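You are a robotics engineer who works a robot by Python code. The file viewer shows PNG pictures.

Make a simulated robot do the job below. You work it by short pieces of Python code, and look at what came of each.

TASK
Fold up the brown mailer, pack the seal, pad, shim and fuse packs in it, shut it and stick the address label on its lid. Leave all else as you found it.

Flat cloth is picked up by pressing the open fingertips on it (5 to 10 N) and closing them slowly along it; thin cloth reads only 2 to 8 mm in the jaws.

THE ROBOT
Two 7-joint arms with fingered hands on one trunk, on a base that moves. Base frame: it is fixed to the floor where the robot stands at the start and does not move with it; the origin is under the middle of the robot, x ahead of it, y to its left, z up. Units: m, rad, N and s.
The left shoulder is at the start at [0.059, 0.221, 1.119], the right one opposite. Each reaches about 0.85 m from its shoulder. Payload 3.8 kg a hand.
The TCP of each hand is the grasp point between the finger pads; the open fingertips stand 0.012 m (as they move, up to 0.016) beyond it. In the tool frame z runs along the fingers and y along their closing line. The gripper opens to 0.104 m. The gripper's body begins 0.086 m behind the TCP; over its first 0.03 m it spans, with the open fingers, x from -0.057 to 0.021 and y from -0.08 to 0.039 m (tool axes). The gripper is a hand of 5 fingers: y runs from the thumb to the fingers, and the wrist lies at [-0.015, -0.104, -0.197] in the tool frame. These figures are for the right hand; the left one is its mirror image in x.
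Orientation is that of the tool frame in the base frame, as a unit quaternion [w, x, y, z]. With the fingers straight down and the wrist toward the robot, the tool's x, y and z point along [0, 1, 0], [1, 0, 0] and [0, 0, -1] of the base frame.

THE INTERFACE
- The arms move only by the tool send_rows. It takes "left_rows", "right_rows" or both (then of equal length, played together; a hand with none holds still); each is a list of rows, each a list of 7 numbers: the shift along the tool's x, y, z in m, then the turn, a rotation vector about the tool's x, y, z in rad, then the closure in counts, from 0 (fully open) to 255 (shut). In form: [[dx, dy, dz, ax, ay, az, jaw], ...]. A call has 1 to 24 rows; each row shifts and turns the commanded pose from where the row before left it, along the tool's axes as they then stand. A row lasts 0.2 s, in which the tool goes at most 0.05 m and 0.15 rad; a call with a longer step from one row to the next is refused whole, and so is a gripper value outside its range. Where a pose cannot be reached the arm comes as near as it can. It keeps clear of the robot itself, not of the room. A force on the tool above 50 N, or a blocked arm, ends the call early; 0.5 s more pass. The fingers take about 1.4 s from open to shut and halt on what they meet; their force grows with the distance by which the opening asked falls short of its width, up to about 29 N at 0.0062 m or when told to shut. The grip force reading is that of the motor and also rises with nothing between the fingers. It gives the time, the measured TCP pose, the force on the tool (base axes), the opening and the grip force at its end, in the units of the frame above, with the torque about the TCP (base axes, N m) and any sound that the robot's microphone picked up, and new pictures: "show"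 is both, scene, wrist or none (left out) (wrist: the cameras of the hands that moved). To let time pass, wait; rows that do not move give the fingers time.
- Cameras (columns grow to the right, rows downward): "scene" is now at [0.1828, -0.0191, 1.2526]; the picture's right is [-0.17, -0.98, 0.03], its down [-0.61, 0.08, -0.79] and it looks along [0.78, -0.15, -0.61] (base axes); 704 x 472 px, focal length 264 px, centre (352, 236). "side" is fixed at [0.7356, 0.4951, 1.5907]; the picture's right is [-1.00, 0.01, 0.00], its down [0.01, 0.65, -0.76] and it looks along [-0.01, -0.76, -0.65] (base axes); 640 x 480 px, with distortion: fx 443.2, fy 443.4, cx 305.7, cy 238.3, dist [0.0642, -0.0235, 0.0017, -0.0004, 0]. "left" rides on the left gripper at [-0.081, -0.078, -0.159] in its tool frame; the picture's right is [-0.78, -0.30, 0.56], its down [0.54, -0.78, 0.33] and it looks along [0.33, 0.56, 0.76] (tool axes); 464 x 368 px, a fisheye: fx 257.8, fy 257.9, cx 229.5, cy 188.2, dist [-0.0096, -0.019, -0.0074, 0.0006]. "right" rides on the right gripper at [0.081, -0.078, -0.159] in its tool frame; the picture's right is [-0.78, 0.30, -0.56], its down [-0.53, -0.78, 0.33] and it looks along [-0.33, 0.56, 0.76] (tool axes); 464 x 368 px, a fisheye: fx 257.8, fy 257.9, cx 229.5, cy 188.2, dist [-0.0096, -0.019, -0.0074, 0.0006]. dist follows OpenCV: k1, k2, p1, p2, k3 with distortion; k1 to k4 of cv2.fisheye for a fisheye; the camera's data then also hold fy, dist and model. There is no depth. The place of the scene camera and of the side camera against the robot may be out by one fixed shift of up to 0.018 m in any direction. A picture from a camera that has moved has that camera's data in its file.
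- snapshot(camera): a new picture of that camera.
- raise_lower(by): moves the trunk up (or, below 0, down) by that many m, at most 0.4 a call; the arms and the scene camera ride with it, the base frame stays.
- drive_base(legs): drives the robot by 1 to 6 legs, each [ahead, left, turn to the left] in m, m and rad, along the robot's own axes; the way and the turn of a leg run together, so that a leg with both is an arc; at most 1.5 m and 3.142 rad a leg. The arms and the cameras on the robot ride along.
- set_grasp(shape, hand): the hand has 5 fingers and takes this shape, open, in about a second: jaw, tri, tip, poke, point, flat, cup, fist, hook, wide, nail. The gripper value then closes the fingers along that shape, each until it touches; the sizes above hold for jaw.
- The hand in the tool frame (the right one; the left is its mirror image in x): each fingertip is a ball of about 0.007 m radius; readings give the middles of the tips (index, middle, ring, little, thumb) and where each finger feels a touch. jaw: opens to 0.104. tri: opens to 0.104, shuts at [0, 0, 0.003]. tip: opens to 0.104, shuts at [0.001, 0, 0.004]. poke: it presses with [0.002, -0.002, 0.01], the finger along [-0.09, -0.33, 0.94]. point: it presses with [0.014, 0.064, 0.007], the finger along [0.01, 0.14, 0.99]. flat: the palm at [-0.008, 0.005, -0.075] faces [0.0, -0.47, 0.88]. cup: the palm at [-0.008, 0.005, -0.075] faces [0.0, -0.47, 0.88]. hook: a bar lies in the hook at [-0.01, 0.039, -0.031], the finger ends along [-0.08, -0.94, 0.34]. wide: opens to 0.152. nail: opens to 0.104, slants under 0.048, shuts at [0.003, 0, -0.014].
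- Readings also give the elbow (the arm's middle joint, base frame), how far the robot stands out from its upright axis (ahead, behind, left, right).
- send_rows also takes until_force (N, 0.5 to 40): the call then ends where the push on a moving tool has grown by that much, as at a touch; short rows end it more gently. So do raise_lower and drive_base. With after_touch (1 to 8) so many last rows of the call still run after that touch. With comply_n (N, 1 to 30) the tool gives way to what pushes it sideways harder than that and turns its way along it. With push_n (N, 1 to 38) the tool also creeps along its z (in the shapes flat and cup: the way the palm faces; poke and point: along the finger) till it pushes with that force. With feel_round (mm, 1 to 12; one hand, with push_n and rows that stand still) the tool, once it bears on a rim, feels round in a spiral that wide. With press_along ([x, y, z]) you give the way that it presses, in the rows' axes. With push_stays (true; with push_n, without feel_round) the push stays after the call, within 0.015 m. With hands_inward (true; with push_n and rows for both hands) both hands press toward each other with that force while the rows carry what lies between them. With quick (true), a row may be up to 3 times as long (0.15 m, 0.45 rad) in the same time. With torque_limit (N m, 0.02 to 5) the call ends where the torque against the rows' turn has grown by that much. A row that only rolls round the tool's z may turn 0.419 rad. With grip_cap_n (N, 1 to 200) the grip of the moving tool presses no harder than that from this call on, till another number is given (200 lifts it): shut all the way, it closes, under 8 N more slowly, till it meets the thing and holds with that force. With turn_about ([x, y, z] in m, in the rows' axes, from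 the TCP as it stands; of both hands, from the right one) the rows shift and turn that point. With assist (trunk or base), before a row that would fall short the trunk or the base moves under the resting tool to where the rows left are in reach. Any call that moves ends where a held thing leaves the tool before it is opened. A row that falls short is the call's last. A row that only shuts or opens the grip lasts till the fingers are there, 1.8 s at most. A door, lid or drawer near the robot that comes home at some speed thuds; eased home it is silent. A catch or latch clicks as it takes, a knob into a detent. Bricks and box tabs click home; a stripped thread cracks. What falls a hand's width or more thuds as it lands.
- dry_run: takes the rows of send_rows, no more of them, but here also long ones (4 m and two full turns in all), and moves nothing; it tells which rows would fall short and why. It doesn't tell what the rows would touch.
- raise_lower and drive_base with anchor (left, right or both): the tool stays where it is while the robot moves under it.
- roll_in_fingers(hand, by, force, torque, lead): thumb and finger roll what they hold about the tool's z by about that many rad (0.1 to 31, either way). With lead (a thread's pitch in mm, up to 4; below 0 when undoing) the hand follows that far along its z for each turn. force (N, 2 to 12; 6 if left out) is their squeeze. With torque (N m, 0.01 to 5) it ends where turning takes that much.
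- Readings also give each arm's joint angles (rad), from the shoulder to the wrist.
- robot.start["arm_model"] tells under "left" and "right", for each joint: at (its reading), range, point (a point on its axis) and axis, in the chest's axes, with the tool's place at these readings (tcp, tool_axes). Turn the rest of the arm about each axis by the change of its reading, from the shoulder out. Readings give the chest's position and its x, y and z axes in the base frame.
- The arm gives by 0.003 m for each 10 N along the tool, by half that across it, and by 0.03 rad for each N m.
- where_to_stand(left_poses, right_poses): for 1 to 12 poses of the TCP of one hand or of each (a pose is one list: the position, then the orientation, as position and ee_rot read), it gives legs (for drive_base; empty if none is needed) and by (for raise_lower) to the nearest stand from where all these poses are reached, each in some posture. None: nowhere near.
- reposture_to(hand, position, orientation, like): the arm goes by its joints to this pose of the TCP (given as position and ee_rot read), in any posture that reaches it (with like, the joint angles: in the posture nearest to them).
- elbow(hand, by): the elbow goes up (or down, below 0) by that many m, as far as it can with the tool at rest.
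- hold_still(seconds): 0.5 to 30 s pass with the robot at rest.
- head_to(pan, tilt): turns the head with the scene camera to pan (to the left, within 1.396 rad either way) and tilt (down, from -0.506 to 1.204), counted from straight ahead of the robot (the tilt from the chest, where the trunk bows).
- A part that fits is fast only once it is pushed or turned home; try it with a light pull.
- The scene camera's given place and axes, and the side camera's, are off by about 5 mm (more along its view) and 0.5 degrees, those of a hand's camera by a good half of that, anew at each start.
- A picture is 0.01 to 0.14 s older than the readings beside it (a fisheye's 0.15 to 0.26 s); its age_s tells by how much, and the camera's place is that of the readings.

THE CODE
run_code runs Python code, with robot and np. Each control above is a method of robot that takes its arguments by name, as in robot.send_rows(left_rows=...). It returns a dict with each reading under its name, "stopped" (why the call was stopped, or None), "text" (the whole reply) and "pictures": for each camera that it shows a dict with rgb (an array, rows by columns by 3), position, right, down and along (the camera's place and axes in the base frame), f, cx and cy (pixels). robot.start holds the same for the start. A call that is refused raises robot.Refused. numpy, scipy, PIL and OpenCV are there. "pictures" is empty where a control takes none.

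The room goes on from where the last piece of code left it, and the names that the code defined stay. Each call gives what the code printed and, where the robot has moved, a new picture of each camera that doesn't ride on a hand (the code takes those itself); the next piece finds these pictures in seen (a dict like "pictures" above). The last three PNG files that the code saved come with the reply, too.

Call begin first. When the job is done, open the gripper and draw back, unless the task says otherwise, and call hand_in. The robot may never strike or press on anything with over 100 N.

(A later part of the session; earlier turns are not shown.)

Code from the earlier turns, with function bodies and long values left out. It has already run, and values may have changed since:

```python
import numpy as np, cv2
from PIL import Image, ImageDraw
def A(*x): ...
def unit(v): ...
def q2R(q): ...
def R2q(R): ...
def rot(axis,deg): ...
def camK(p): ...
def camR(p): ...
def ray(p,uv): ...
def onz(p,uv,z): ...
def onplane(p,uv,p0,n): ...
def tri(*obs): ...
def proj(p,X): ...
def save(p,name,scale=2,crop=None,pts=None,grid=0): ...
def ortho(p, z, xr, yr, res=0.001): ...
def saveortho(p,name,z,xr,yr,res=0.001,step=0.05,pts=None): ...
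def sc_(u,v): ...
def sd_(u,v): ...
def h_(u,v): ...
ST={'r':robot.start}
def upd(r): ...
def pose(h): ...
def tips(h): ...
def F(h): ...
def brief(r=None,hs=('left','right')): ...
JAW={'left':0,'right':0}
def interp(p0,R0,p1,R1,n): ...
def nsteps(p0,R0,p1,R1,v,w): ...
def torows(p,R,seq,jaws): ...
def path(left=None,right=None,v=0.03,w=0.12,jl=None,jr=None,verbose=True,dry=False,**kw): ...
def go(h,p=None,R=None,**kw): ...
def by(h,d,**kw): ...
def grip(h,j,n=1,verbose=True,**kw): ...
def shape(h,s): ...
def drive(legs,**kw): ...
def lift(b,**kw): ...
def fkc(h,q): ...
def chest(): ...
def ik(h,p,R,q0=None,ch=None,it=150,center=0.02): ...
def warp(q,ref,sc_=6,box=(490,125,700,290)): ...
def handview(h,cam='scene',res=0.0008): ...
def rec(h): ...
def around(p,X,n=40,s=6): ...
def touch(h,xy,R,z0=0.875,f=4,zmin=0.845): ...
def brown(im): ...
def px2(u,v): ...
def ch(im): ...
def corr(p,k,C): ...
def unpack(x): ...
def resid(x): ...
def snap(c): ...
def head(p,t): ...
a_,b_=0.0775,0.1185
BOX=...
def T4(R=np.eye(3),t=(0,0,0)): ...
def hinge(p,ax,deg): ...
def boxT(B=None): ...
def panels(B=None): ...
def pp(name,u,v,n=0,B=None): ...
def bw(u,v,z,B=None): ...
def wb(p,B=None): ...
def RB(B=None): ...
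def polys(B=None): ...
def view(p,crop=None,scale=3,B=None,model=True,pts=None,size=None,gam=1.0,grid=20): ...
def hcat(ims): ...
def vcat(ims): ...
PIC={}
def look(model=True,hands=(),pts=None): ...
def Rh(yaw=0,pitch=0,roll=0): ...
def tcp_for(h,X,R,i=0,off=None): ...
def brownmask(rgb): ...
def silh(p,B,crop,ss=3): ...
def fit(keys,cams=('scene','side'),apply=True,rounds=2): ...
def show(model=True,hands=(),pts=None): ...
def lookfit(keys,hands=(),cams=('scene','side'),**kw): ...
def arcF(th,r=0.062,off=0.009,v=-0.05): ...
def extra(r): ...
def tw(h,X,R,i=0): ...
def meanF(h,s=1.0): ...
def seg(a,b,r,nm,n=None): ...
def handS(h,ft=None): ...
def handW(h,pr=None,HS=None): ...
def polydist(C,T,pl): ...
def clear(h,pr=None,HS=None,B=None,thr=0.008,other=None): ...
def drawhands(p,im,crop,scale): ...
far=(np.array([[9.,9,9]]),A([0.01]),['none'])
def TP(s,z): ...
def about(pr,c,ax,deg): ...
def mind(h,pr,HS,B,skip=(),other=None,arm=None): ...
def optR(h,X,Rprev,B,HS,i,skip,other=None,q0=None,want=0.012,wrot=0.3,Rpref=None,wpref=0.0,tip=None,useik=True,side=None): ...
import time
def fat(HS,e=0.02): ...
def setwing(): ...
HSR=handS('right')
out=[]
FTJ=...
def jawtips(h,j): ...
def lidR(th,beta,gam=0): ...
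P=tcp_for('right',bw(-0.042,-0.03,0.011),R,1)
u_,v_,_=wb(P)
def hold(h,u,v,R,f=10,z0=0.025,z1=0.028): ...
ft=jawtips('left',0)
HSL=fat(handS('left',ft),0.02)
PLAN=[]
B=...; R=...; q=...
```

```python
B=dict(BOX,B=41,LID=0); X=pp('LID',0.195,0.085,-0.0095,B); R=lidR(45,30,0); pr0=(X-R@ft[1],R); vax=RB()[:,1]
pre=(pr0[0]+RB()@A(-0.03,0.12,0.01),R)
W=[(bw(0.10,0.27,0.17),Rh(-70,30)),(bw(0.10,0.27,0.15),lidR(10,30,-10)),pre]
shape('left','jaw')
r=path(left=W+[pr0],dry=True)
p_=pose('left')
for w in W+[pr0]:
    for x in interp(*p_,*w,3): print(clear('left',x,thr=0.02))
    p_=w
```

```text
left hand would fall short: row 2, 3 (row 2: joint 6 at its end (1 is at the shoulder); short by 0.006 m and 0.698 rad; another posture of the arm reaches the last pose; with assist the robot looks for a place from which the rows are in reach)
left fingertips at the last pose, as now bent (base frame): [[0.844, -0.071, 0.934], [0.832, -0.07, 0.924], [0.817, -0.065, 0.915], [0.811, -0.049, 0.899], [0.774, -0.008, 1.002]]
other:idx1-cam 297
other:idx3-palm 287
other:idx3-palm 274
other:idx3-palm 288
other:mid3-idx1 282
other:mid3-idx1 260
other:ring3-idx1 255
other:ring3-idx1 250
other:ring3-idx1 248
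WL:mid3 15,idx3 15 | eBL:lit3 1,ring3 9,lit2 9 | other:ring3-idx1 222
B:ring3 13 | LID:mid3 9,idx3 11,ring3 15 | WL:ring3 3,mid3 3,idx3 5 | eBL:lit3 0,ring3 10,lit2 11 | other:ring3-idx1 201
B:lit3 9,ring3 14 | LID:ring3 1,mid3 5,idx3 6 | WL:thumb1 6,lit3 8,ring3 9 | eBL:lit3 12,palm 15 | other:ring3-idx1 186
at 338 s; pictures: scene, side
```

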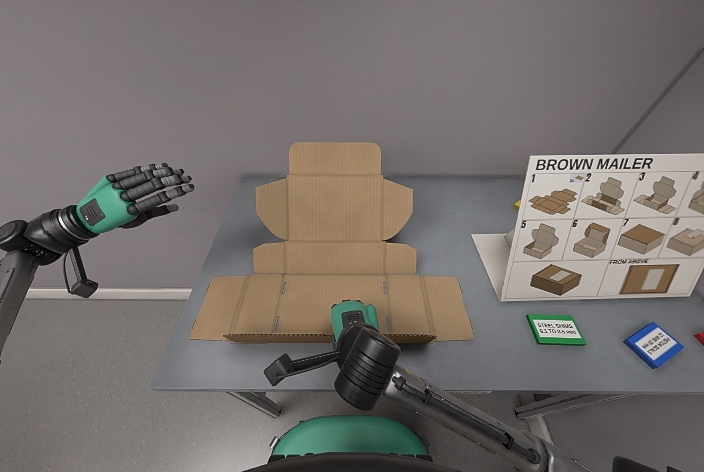

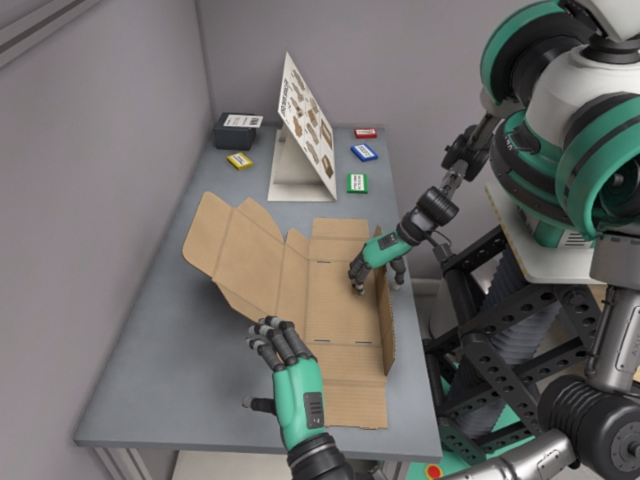

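```python
def fkw(h,q):
    t,Rt,pts,_=fkc(h,q); cp,cR=chest(); U,_,Vt=np.linalg.svd(cR@Rt); return cR@t+cp,U@Vt
def jplan(h,pr,q0=None,n=None,qs=None):
    qa=A(qs if qs is not None else ST['r'][h+'_joint angles']); s=ik(h,*pr,q0=q0 if q0 is not None else qa); qb=s[0]
    n=n or max(2,int(np.abs(qb-qa).max()/0.25)+1)
    return [fkw(h,qa+(qb-qa)*i/n) for i in range(1,n)]+[pr],s
def chk(h,W,HS=None,B=None,n=3,skip=(),start=None):
    HS=HS or handS(h); oth=handW('left' if h=='right' else 'right'); p_=start or pose(h); worst={}
    for k,w in enumerate(W):
        for x in interp(*p_,*w[:2],n):
            for kk,v in mind(h,x,HS,B,skip,oth).items():
                if v<worst.get(kk,(9,))[0]: worst[kk]=(v,k)
        p_=w[:2]
    print('closest:',[(k,int(v[0]*1000),v[1]) for k,v in sorted(worst.items(),key=lambda kv:kv[1][0])[:5]])
nB=RB()@A(-np.sin(np.radians(46)),0,np.cos(np.radians(46)))
pre=(pr0[0]+RB()@A(0,0.12,0)-nB*0.005,R); mid=(pr0[0]+RB()@A(0,0.03,0)-nB*0.008,R)
pre0=(pre[0]+RB()@A(-0.04,0.02,0.04),R)
W,s=jplan('left',pre0,q0=[0.6,0.4,-0.27,0.9,1.9,-1.6,0.4]); print(s[:4],[wb(w[0]).round(2) for w in W])
chk('left',W); chk('left',W+[pre,mid,pr0])
r=path(left=W+[pre,mid,pr0],dry=True)
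```

```text
(array([ 0.6856,  0.5883, -0.2013,  0.5738,  2.0073, -1.849 ,  0.4628]), np.float64(3.0820130923210986e-05), np.float64(0.007113138932706162), np.float64(0.15815660436618684)) [array([0.12, 0.28, 0.17]), array([0.12, 0.27, 0.16]), array([0.11, 0.27, 0.15]), array([0.11, 0.26, 0.15]), array([0.1 , 0.26, 0.14]), array([0.1 , 0.26, 0.14]), array([0.09, 0.25, 0.14]), array([0.1 , 0.25, 0.15]), array([0.1 , 0.25, 0.15]), array([0.1 , 0.26, 0.15]), array([0.11, 0.26, 0.15])]
closest: [('WL', 49, 8), ('eBL', 57, 10), ('table', 58, 10), ('IL', 75, 10), ('TL', 91, 10)]
closest: [('LID', 1, 13), ('WL', 4, 13), ('B', 8, 13), ('eBL', 12, 13), ('table', 16, 12)]
left hand would fall short: row 12, 13 (row 12: the arm is stretched; short by 0.042 m and 0.0 rad; another posture of the arm reaches the last pose; with assist the robot looks for a place from which the rows are in reach)
left fingertips at the last pose, as now bent (base frame): [[0.846, -0.07, 0.934], [0.833, -0.072, 0.922], [0.824, -0.068, 0.909], [0.819, -0.05, 0.893], [0.774, -0.007, 1.001]]
at 340 s; pictures: scene, side
```

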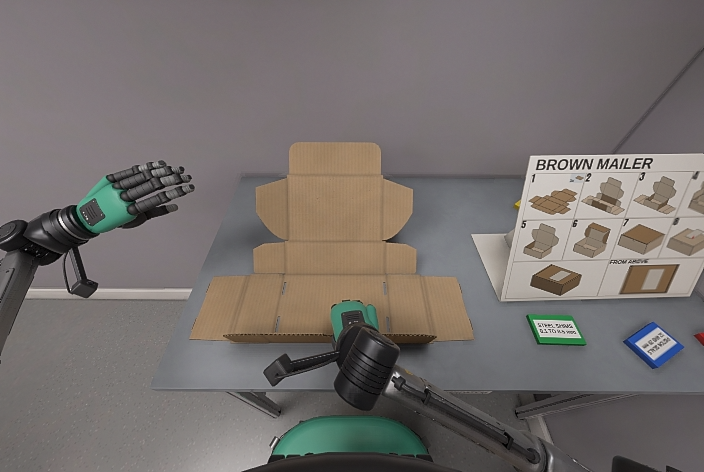

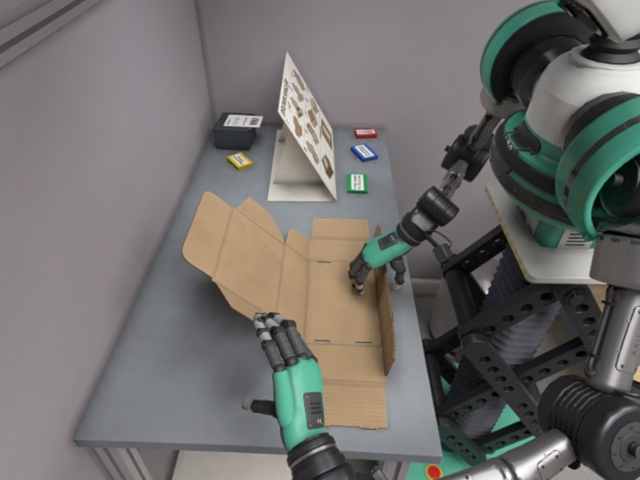

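```python
ft=A(ST['r']['left_fingertips'])
def LP(th,v,n,beta,gam,u=0.2):
    X=pp('LID',u,v,n,dict(BOX,B=th,LID=0)); R=lidR(th,beta,gam); return (X-R@ft[1],R)
AP=[LP(46,0.23,-0.005,-5,-5),LP(46,0.17,-0.018,3,-5),LP(46,0.125,-0.02,15,-4),LP(46,0.087,-0.017,28,-3)]
W,s=jplan('left',AP[0],q0=[0.6,0.4,-0.27,0.9,1.9,-1.6,0.4]); print(s[:4])
chk('left',W); chk('left',W+AP[1:])
r=path(left=W+AP[1:],dry=True)
if 'every row' in r['text']:
    path(left=W,v=0.03,w=0.14); path(left=AP[1:],v=0.012,w=0.08)
    look(hands=('left','right'))
```

```text
(array([ 0.2025,  0.7318, -0.0306,  1.4628,  1.6826, -1.2029,  0.9098]), np.float64(2.0734780759406624e-08), np.float64(4.669865420628877e-06), np.float64(0.8042679115188727))
closest: [('WL', 42, 9), ('eBL', 55, 12), ('table', 58, 12), ('IL', 85, 12), ('TL', 95, 12)]
closest: [('WL', 1, 15), ('LID', 2, 15), ('B', 12, 15), ('eBL', 13, 14), ('table', 29, 15)]
every row is in reach
left fingertips at the last pose, as now bent (base frame): [[0.851, -0.07, 0.938], [0.839, -0.07, 0.926], [0.83, -0.066, 0.912], [0.825, -0.047, 0.897], [0.778, -0.01, 1.007]]
  >> right_still pressing with: 18
  >> right_touch: [[0.0106, 0.0413, 0.0122], [-0.0088, 0.0387, 0.0122], -, -, -]
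  >> right_still pressing with: 18
  >> right_touch: [-, [-0.0092, 0.0388, 0.0117], -, -, -]
L [0.803  0.0746 0.9841] err [0.0003 0.0008 0.0003] ang 0.3 F [0.6, -0.1, 0.1] gap 0.0946 gf 0.1
  >> right_still pressing with: 18
  >> right_touch: [[0.0095, 0.0413, 0.0127], [-0.0097, 0.0388, 0.0119], -, -, -]
L [ 0.8141 -0.0405  0.9711] err [ 0.0013 -0.0015  0.0008] ang 0.3 F [-0.5, 0.0, -0.2] gap 0.0946 gf 0.1
at 351 s; pictures: scene, side, a.png, b.png
```

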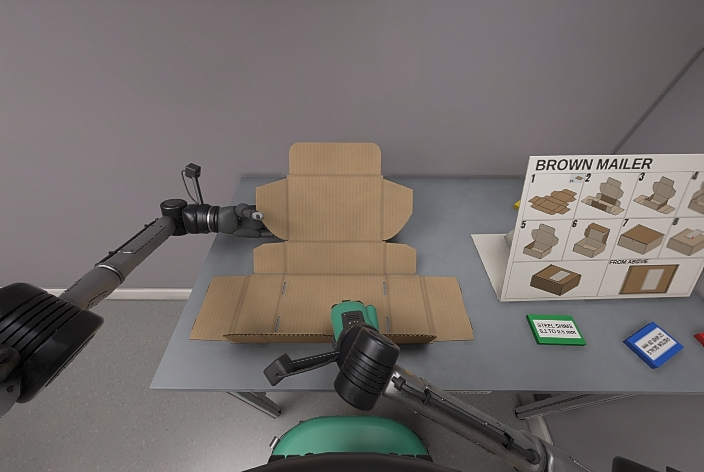

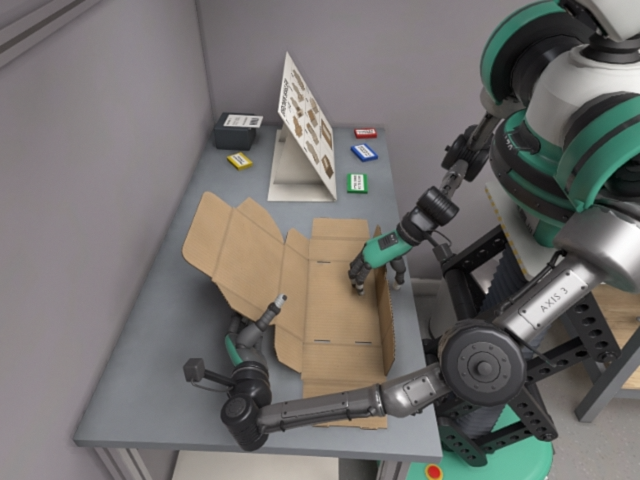

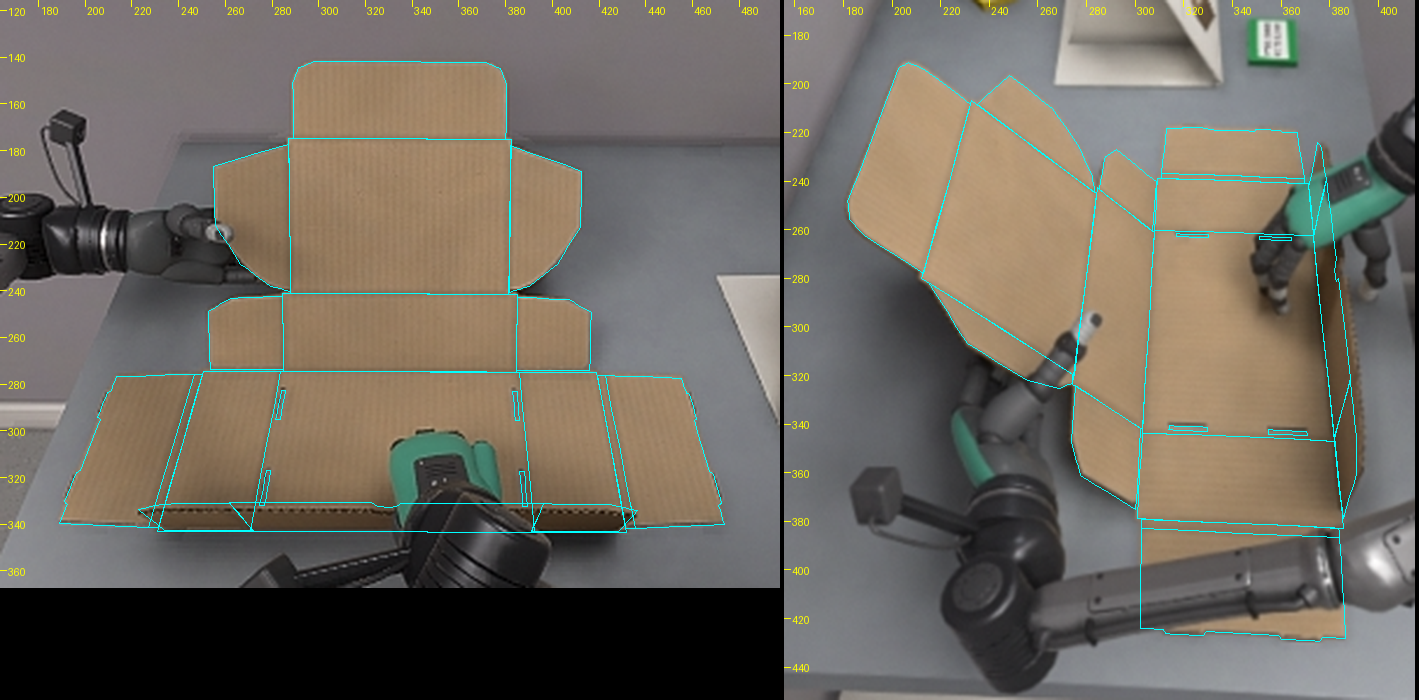

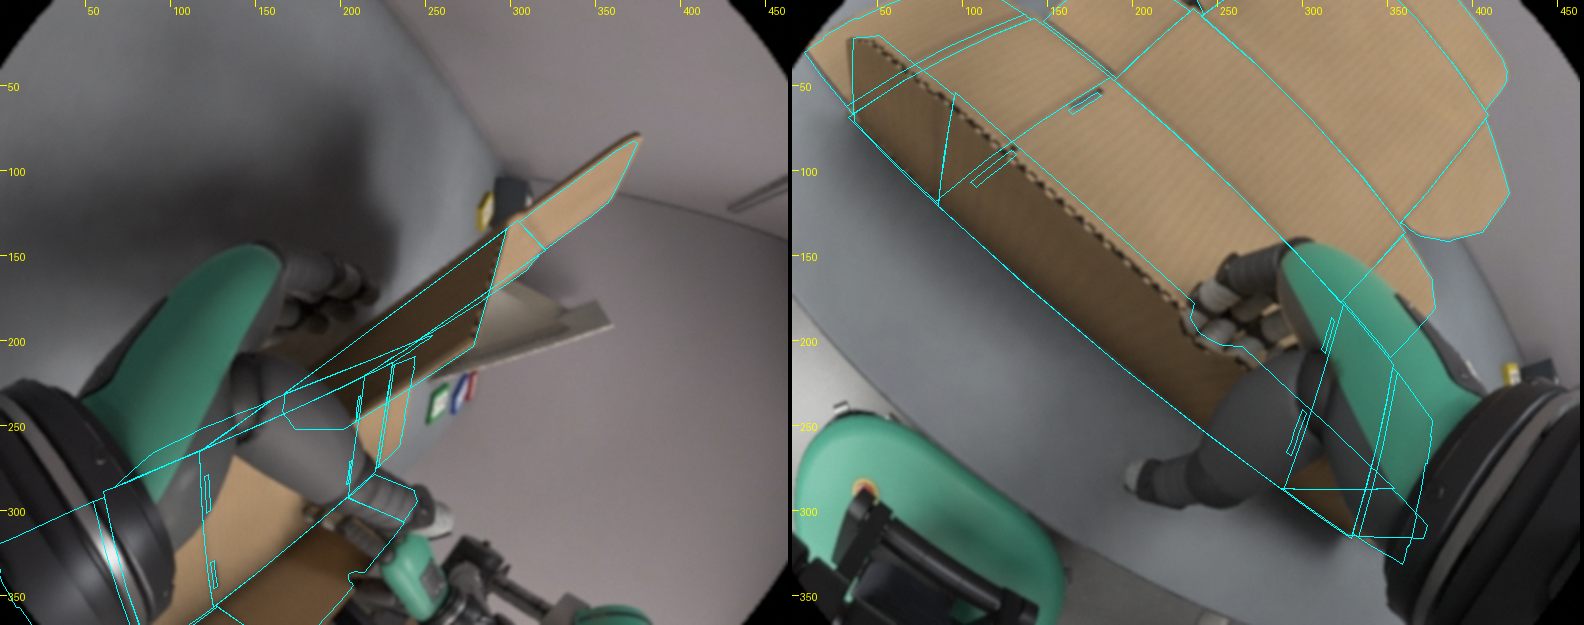

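```python
SW=[(th,beta,gam) for th,beta,gam in ((50,31,-4),(60,34,-6),(72,36,-10),(85,39,-13),(100,43,-16),(112,46,-18),(124,48,-20))]
for th,beta,gam in SW[:5]:
    path(left=[LP(th,0.085,-0.009,beta,gam,0.195)],v=0.006,w=0.06,verbose=False); print(th,meanF('left',0.5),F('right'))
BOX.update(B=97,LID=2)
lookfit(['x','y','yaw','B','LID'],hands=('left','right'))
print(ST['r']['left_fingertips'])
```

```text
50 (array([ 0.68, -0.36, -0.06]), None) [-3.8 -1.1 18.4]
60 (array([ 0.82, -0.31, -0.6 ]), [[-0.0059, 0.0534, 0.005], None, None, None, None]) [-3.9 -1.4 18.4]
72 (array([ 1.02, -0.72, -0.07]), [[-0.0062, 0.0471, 0.0081], None, None, None, None]) [-3.5 -1.1 17.8]
85 (array([ 1.47,  0.26, -0.38]), [[-0.006, 0.0457, 0.009], None, None, None, None]) [-4.2 -0.7 18.7]
100 (array([ 1.19, -0.62, -0.17]), [[-0.0052, 0.0447, 0.0087], None, None, None, None]) [-2.9 -0.7 19.2]
fit {'x': 0.6573, 'y': -0.1475, 'yaw': -3.1, 'B': 100.2, 'LID': 3.7} cost 2700
[[-0.006, 0.0492, 0.0043], [0.0106, 0.06, 0.0039], [0.0267, 0.06, -0.0008], [0.0437, 0.0574, -0.0191], [-0.0002, -0.0589, 0.0009]]
at 363 s; pictures: scene, side, a.png, b.png
```

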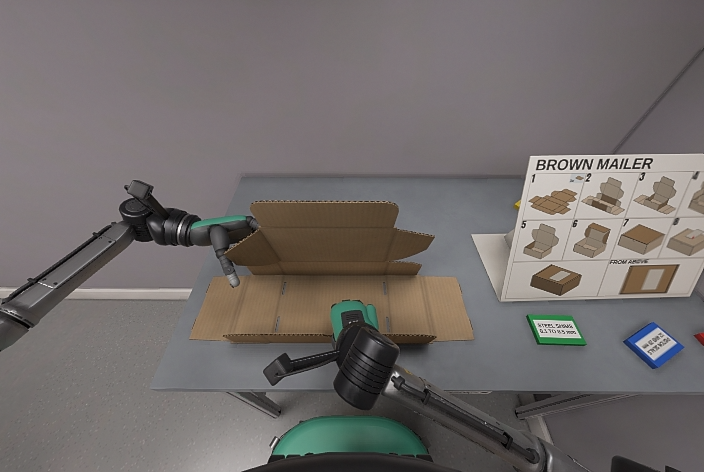

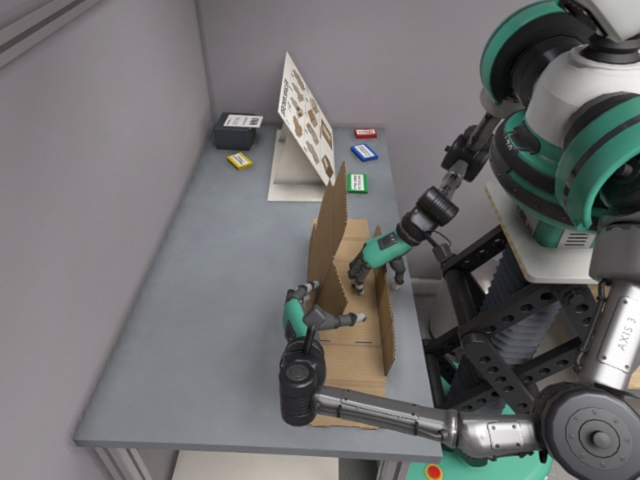

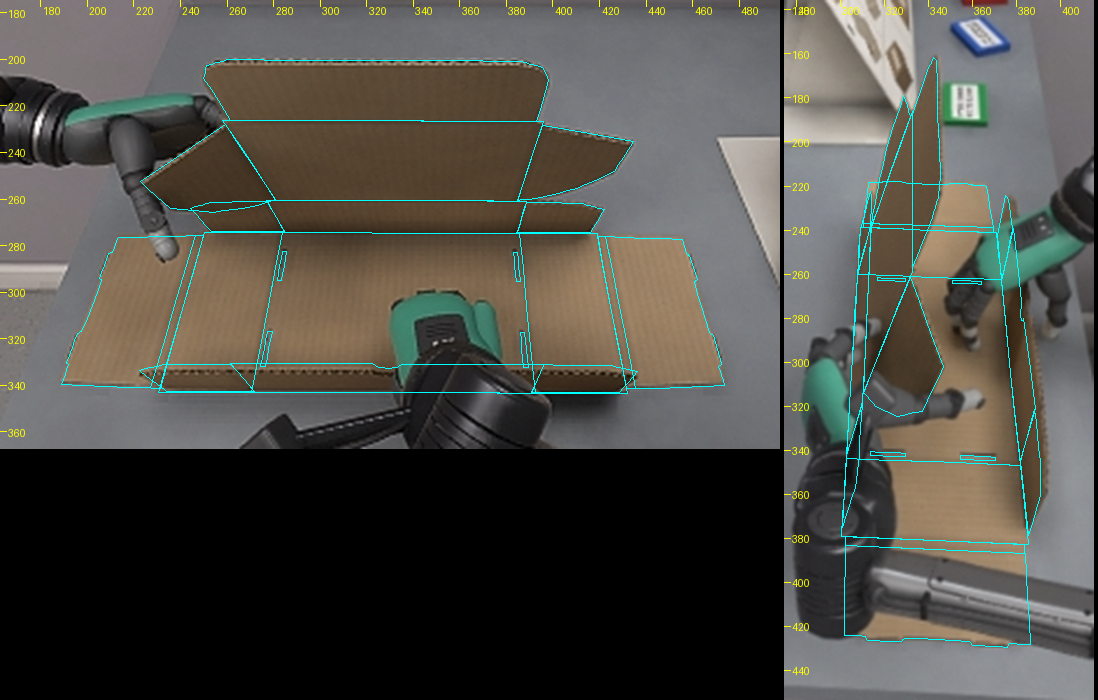

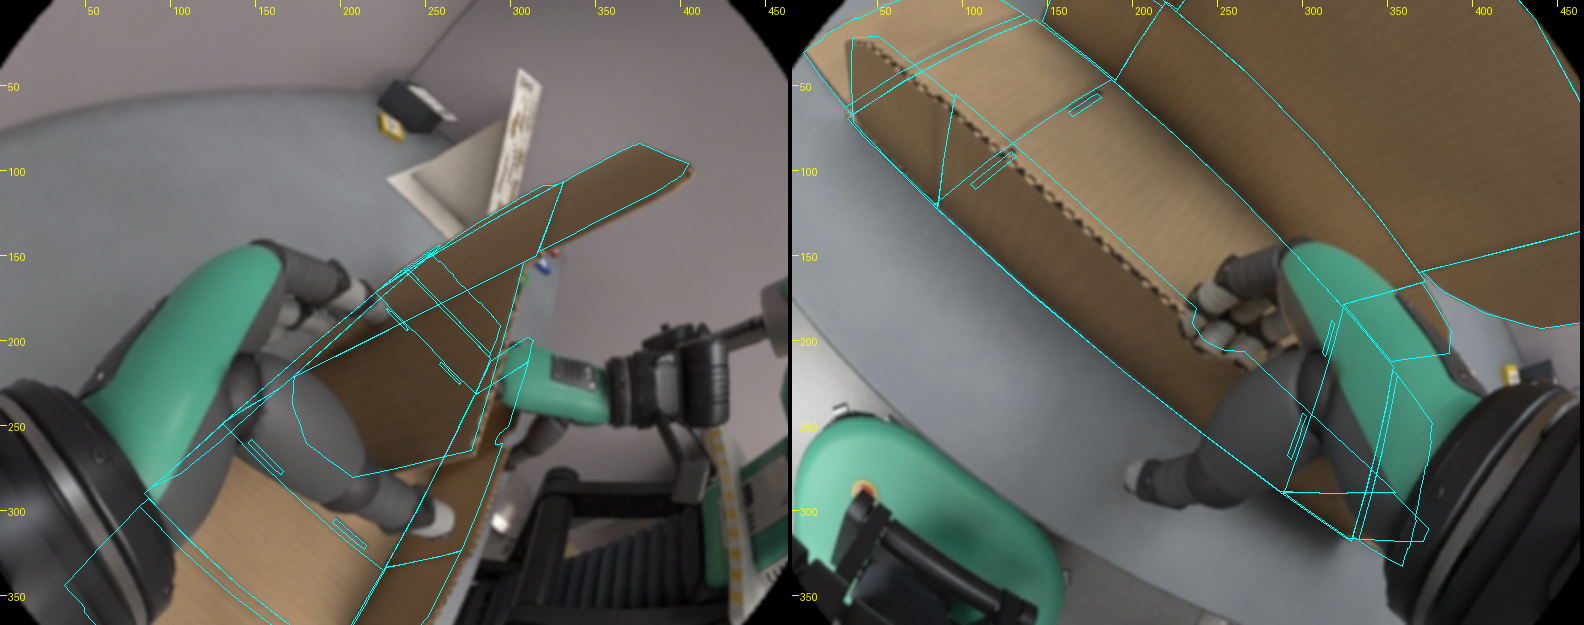

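```python
print(clear('right',B=dict(BOX,B=124,LID=5),thr=0.03))
for th,beta,gam in ((112,46,-18),(122,48,-20)):
    path(left=[LP(th,0.085,-0.009,beta,gam,0.195)],v=0.006,w=0.06,verbose=False); print(th,meanF('left',1.0),F('right'))
BOX.update(B=122,LID=4)
lookfit(['x','y','yaw','B','LID']); im1=np.array(Image.open('a.png'))
for th,beta,gam in ((110,46,-18),(98,43,-16),(86,40,-14),(76,38,-12)):
    path(left=[LP(th,0.085,-0.009,beta,gam,0.195)],v=0.008,w=0.06,verbose=False); print(th,meanF('left',0.5))
BOX.update(B=90,LID=0)
lookfit(['x','y','yaw','B','LID'],hands=('left','right')); save(im1,'c.png',1)
```

```text
base:mid3 -1,idx3 -1,ring3 3 | F:thumb1 13,palm 15,thumb2 24 | LID:palm 23,ring1 30 | TUCK:flange 26,wrist 27 | table:mid3 2 | other:palm-idx3 123
112 (array([ 1.14, -0.75,  0.15]), [[-0.0054, 0.0431, 0.0098], None, None, None, None]) [-3.4 -0.4 18.1]
122 (array([0.92, 1.25, 0.87]), [[-0.0061, 0.0454, 0.0096], None, None, None, [-0.0054, -0.0434, -0.0271]]) [-4.3 -2.1 18.9]
fit {'x': 0.6573, 'y': -0.1481, 'yaw': -3.0, 'B': 122.2, 'LID': 4.9} cost 1074
110 (array([0.05, 0.52, 0.45]), [[-0.0061, 0.0456, 0.0085], None, None, None, [-0.0043, -0.0438, -0.0303]])
98 (array([0.45, 0.24, 0.13]), None)
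86 (array([-0.15, -0.08,  0.01]), None)
76 (array([-0.15,  0.87, -0.06]), [None, None, None, None, [-0.0043, -0.0434, -0.0305]])
fit {'x': 0.6575, 'y': -0.1479, 'yaw': -3.0, 'B': 82.0, 'LID': 0.0} cost 2606
at 379 s; pictures: scene, side, a.png, b.png, c.png
```

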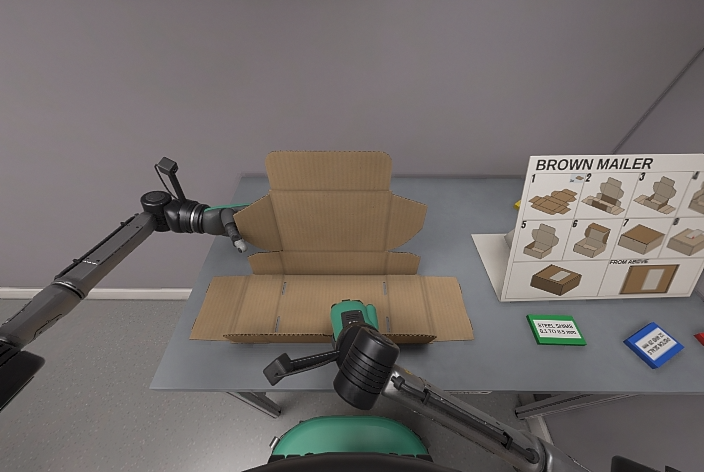

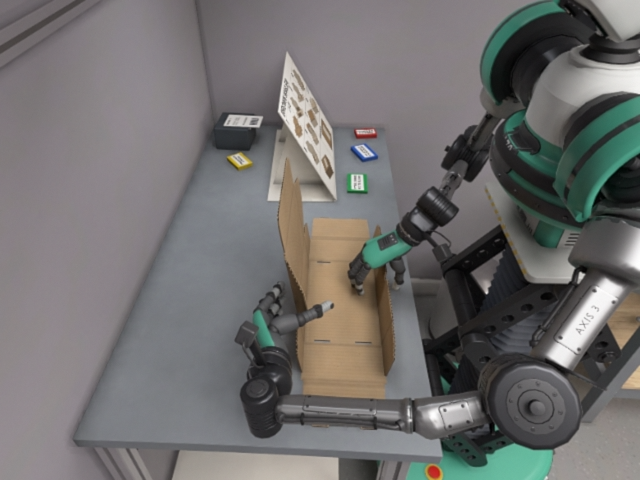

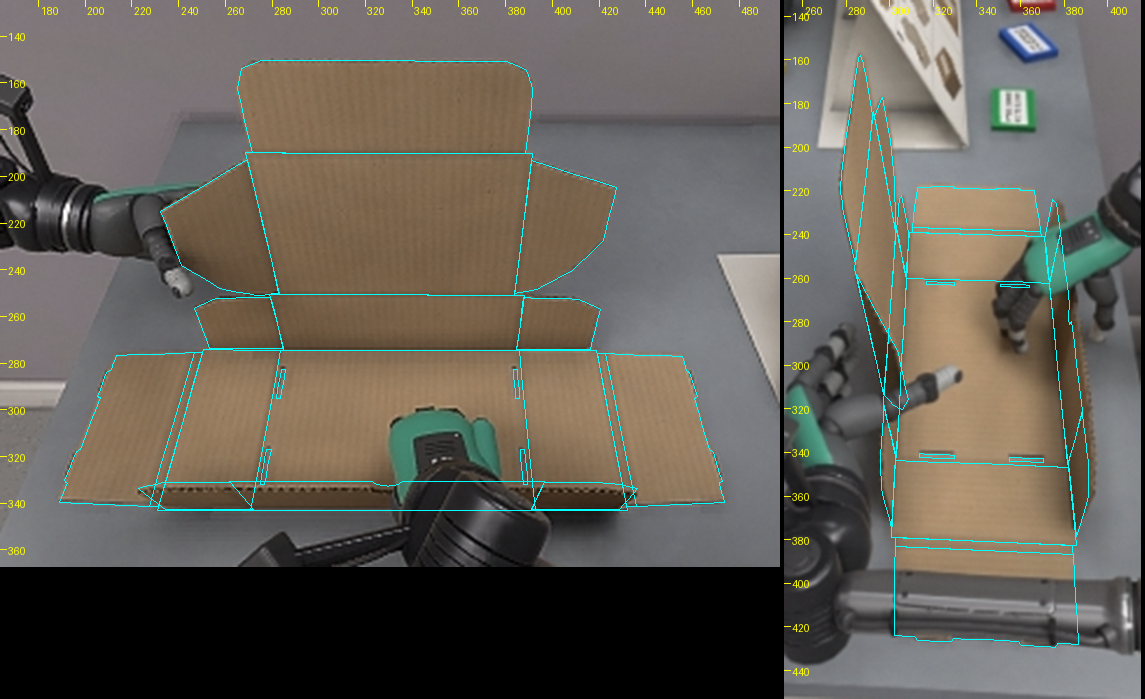

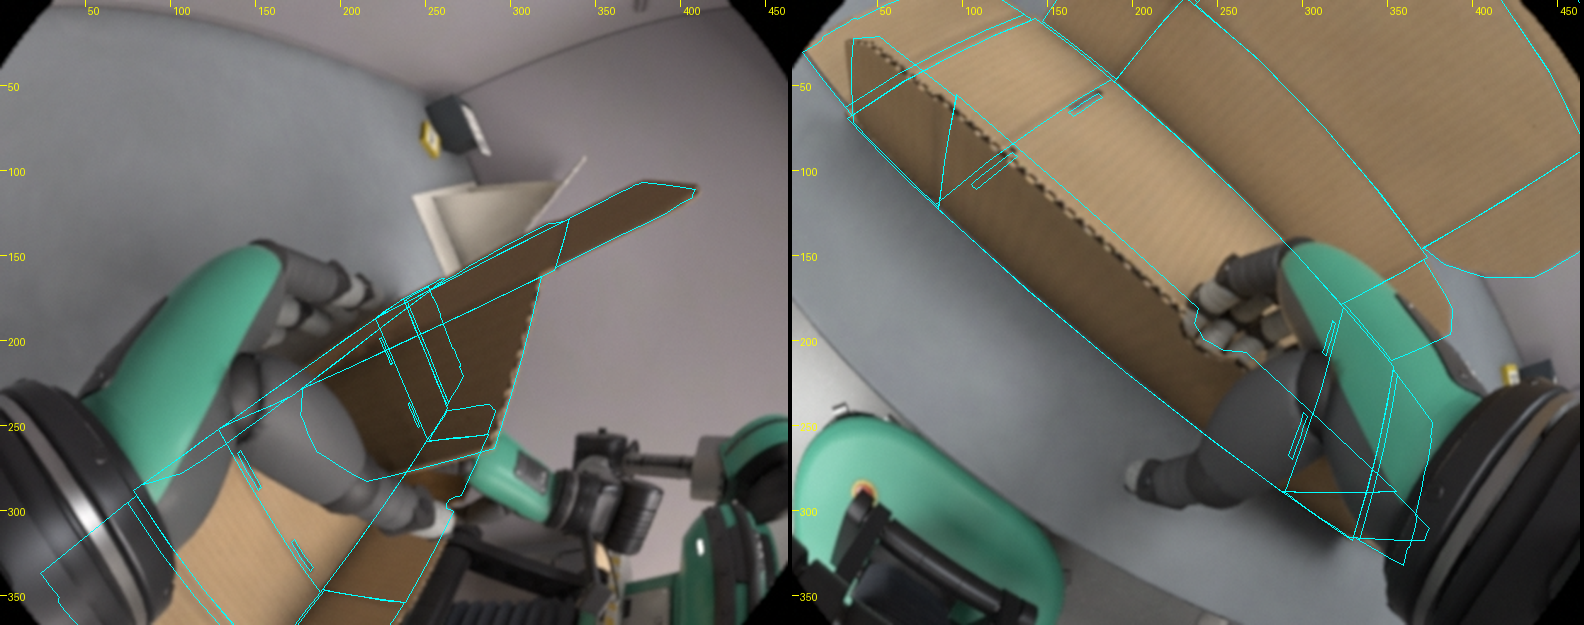

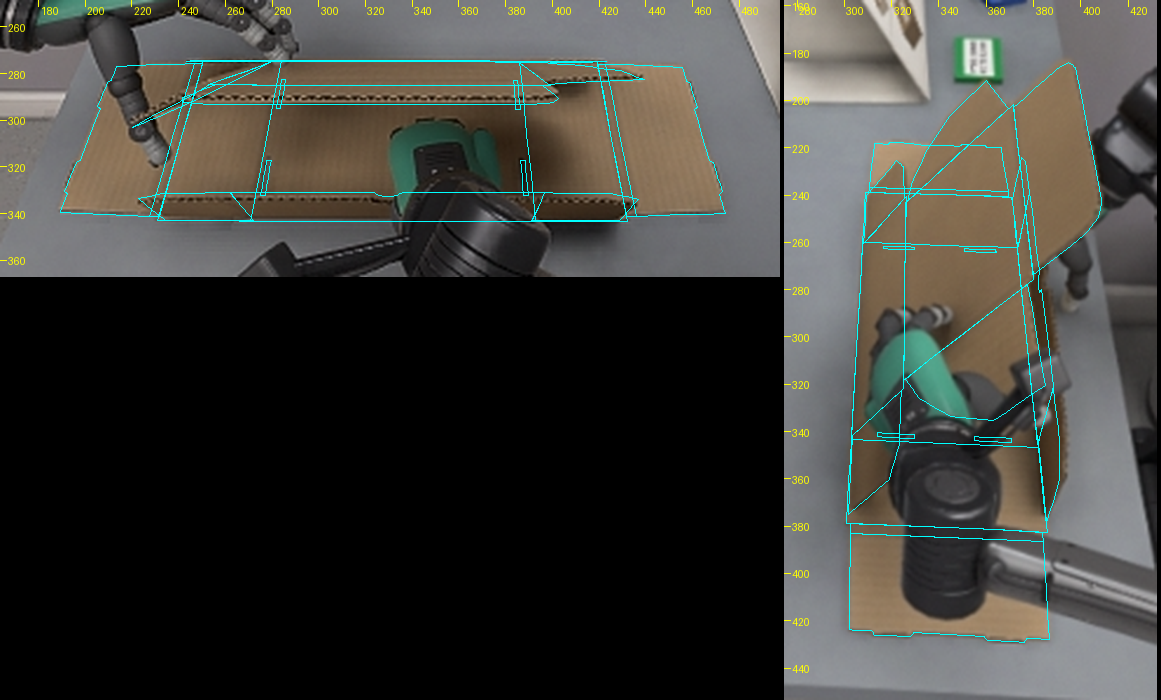

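```python
path(left=[LP(82,0.11,-0.012,40,-12,0.195)],v=0.008,w=0.06,verbose=False); print(meanF('left',0.5))
lookfit(['x','y','yaw','B','LID'])
upd(robot.hold_still(seconds=15))
lookfit(['x','y','yaw','B','LID'],hands=('left','right'))
```

```text
(array([ 0.34, -0.05,  0.16]), None)
fit {'x': 0.6576, 'y': -0.1481, 'yaw': -2.9, 'B': 82.5, 'LID': -0.9} cost 2637
fit {'x': 0.6576, 'y': -0.1482, 'yaw': -2.9, 'B': 82.5, 'LID': -0.9} cost 2628
at 400 s; pictures: scene, side, a.png, b.png
```

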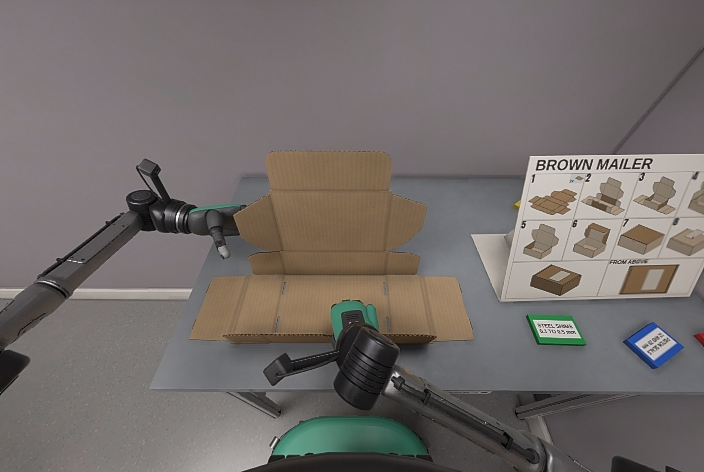

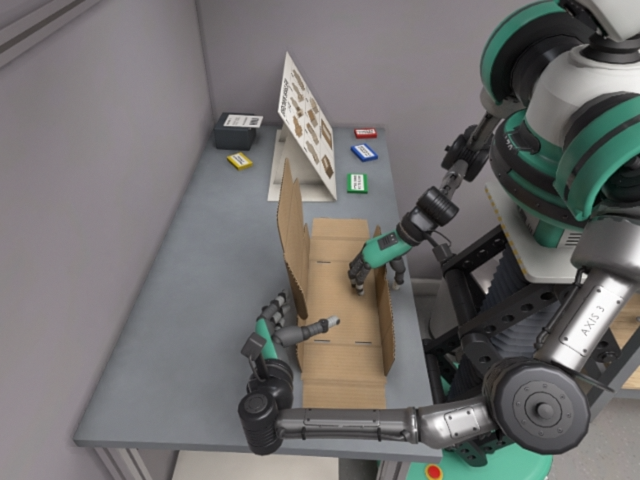

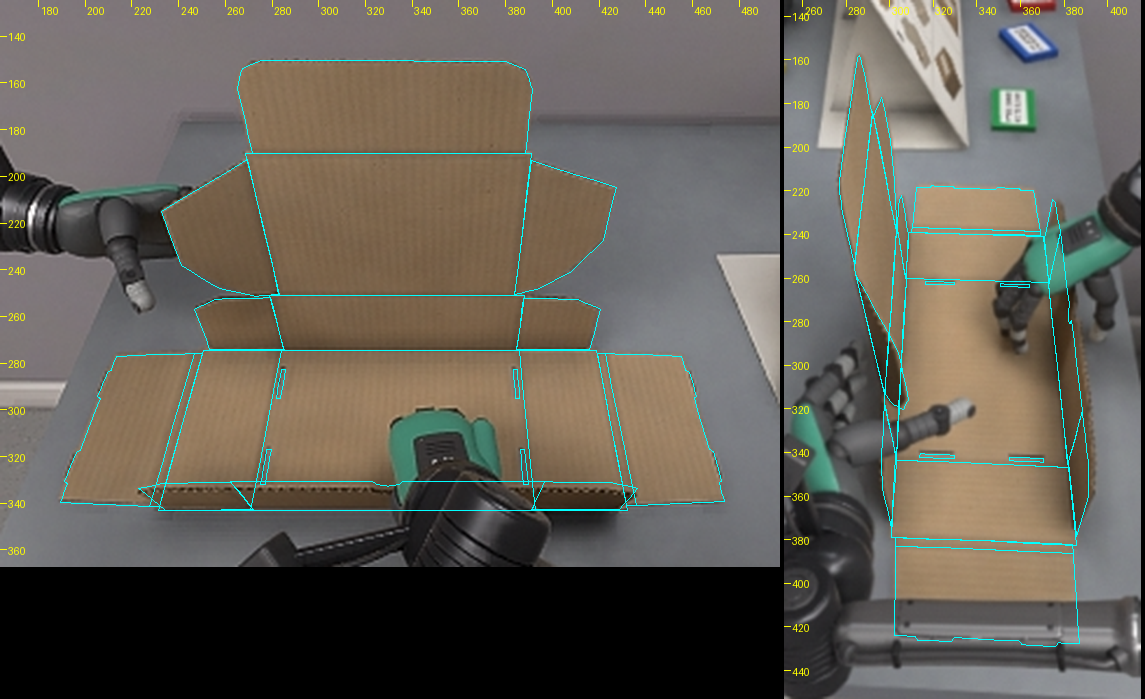

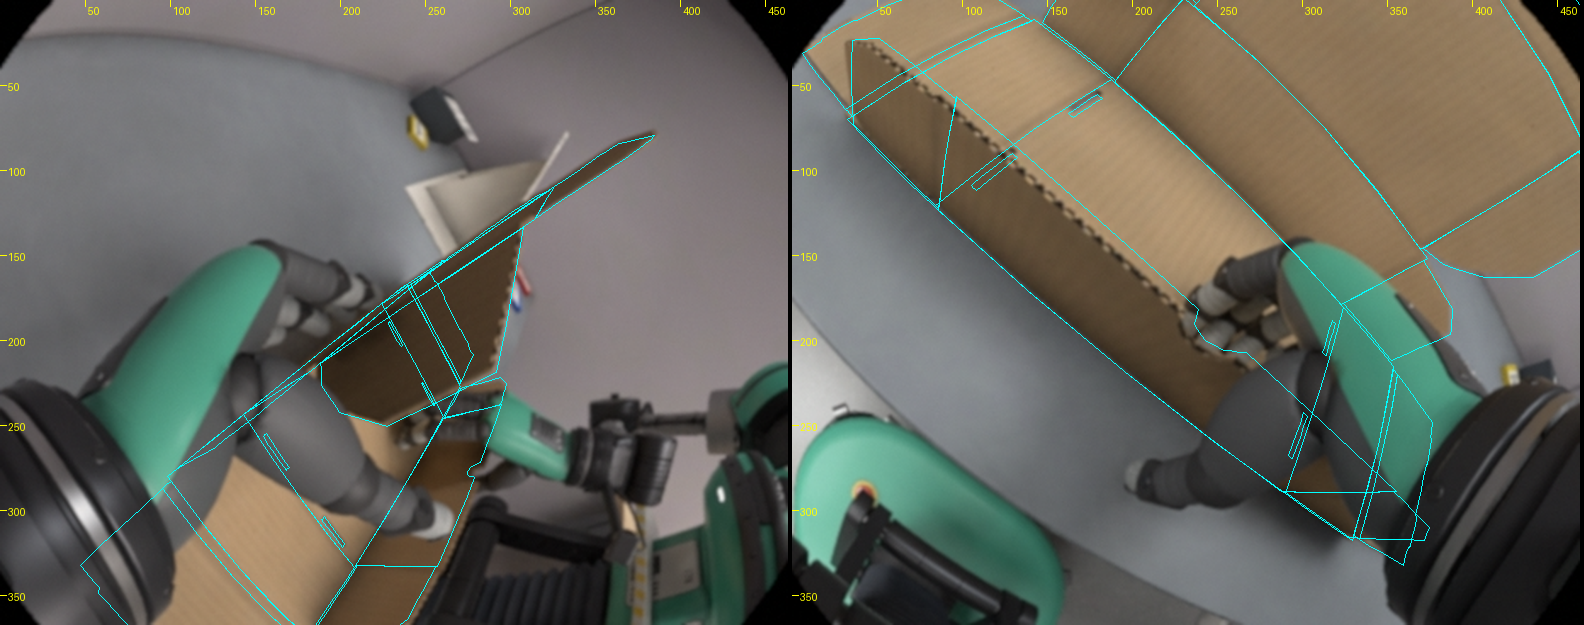

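```python
path(left=[LP(th,0.095,-0.009,beta,gam,0.195) for th,beta,gam in ((88,40,-13),(100,43,-16),(112,46,-18),(120,48,-20))],v=0.008,w=0.06,verbose=False); print(meanF('left',1.0))
for th,v,beta,gam in ((110,0.097,46,-18),(100,0.10,43,-16),(94,0.105,42,-15),(88,0.11,41,-14),(82,0.115,40,-12)):
    path(left=[LP(th,v,-0.009,beta,gam,0.195)],v=0.008,w=0.06,verbose=False); print(th,meanF('left',0.5))
    BOX['B']=max(th,88); PIC['scene']=snap('scene'); PIC['side']=snap('side'); fit(['B'])
show()
```

```text
(array([ 0.56, -0.1 ,  0.33]), [None, [0.0107, 0.0555, 0.0086], None, None, None])
110 (array([ 0.36,  0.24, -0.13]), None)
fit {'B': 109.5} cost 2210
100 (array([-0.23, -0.1 ,  0.09]), None)
fit {'B': 99.9} cost 2768
94 (array([-0.13, -0.39,  0.57]), None)
fit {'B': 95.3} cost 2932
88 (array([ 0.44,  0.34, -0.26]), None)
fit {'B': 95.3} cost 2860
82 (array([0.29, 0.08, 0.63]), None)
fit {'B': 95.3} cost 2330
at 418 s; pictures: scene, side, a.png
```

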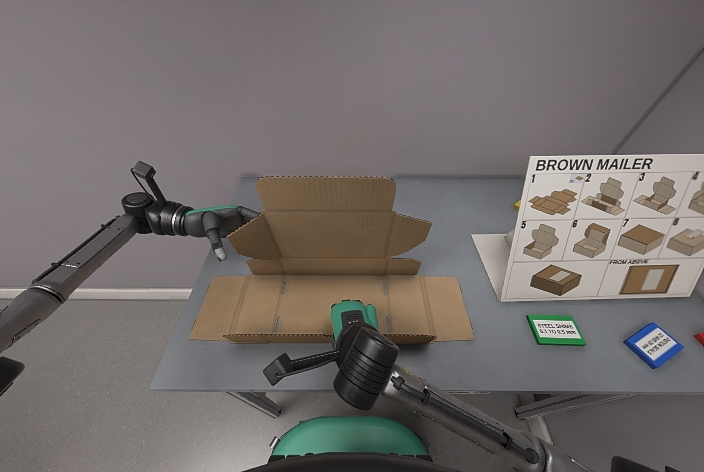

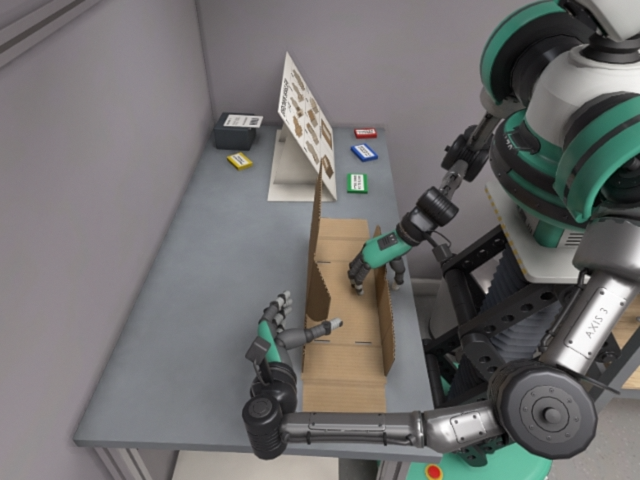

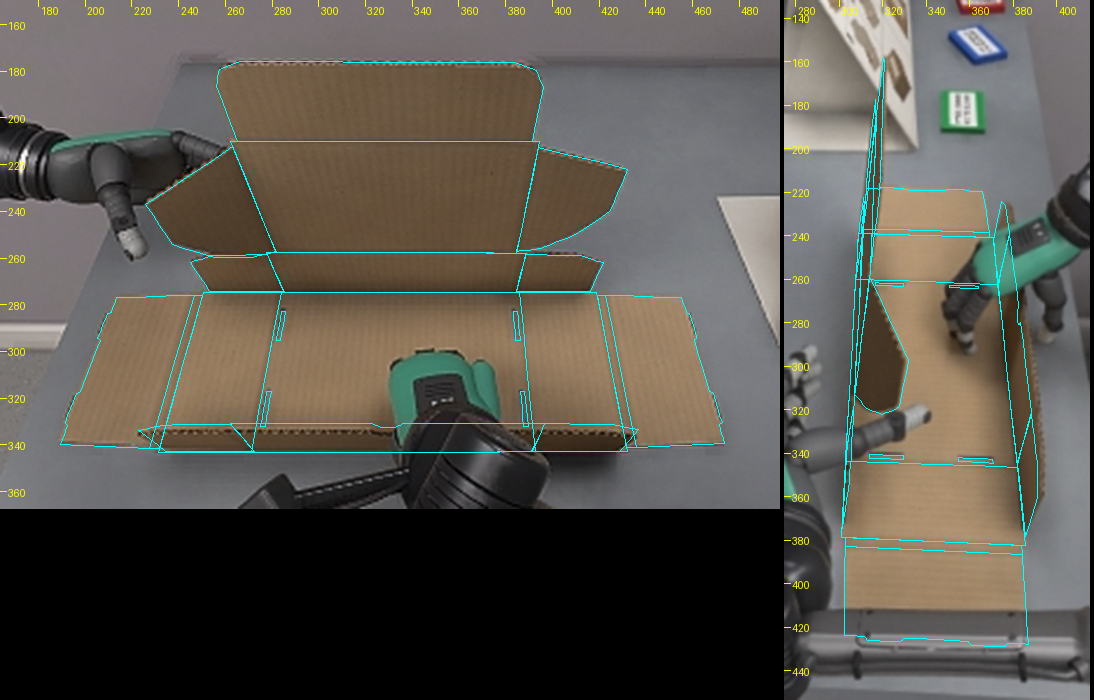

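```python
path(left=[LP(92,0.085,-0.009,41,-14,0.195),LP(84,0.085,-0.009,39,-13,0.195)],v=0.006,w=0.06,verbose=False)
path(left=[LP(86,0.115,-0.012,40,-13,0.195),LP(88,0.17,-0.015,25,-13,0.195),LP(90,0.24,-0.005,10,-13,0.2)],v=0.015,w=0.1,verbose=False)
BOX['B']=90; BOX['F']=83
lookfit(['x','y','yaw','B','LID'])
FT={'poke':[[0.002,0.0008,0.0034],[-0.0084,-0.0043,-0.0471],[-0.0246,-0.007,-0.0547],[-0.0379,-0.0091,-0.062],[0.0063,-0.0034,-0.0419]],
'point':[[0.0148,0.0659,-0.0025],[-0.0092,-0.0078,-0.0523],[-0.0254,-0.0101,-0.0597],[-0.0367,-0.0105,-0.0613],[0.0197,0.0324,-0.0262]]}
def ftof(h,s): return A(FT[s])*(A(1,1,1) if h=='right' else A(-1,1,1))
def earX(name,ang,r=0.058,z=0.025,off=0.009,B=None):
    B=dict(B or BOX); B[name]=ang; d=1 if name[1]=='B' else -1; s=1 if name[2]=='L' else -1
    return pp(name,d*(a_+z),s*(0.1155+r),-off,B),B
def gridR(h,states,ft,i,skip,yaws,pitches,rolls=(0,),other=None,cap=0.02,e=0.01):
    HS=fat(handS(h,ft),e); G=[(y,p,r) for y in yaws for p in pitches for r in rolls]; S=np.zeros((len(states),len(G)))
    for k,(X,B) in enumerate(states):
        for g,(y,p,r) in enumerate(G):
            R=Rh(y,p,r); S[k,g]=min(cap,min(mind(h,(X-R@ft[i],R),HS,B,skip,other).values()))
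    return G,S
t0=time.time()
for s in ('point','poke'):
    ft=ftof('left',s); states=[earX('eBL',a) for a in (-8,30,60,90,125)]
    G,S=gridR('left',states,ft,0,[('eBL','idx3'),('SL','idx3'),('base','idx3'),('table','idx3')],(-130,-110,-90,-70,-50),(-10,5,20,35),other=handW('right'))
    o=np.argsort(-S.min(0))[:4]; print(s,[(G[g],(S[:,g]*1000).round().tolist()) for g in o]); print([(G[g],round(S[k,g]*1000)) for k,g in enumerate(S.argmax(1))])
print(time.time()-t0)
```

```text
fit {'x': 0.6579, 'y': -0.1475, 'yaw': -3.1, 'B': 89.9, 'LID': 1.5} cost 1177
point [((-110, 35, 0), [0.0, 1.0, 1.0, 0.0, 0.0]), ((-90, 35, 0), [-2.0, 1.0, 0.0, 0.0, 0.0]), ((-90, 20, 0), [-1.0, -1.0, -1.0, -2.0, -2.0]), ((-70, 20, 0), [-5.0, -1.0, -1.0, -2.0, -2.0])]
[((-50, -10, 0), 4), ((-130, 35, 0), 3), ((-130, 35, 0), 1), ((-130, 35, 0), 1), ((-110, 35, 0), 0)]
poke [((-50, 35, 0), [-5.0, -5.0, -7.0, -7.0, -9.0]), ((-50, 20, 0), [-4.0, -4.0, -11.0, -10.0, -11.0]), ((-90, 35, 0), [-5.0, -8.0, -8.0, -10.0, -13.0]), ((-70, 20, 0), [-3.0, -9.0, -10.0, -11.0, -14.0])]
[((-70, 20, 0), -3), ((-50, 20, 0), -4), ((-50, 35, 0), -7), ((-50, 35, 0), -7), ((-50, 35, 0), -9)]
1.8777434825897217
at 426 s; pictures: scene, side, a.png
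```

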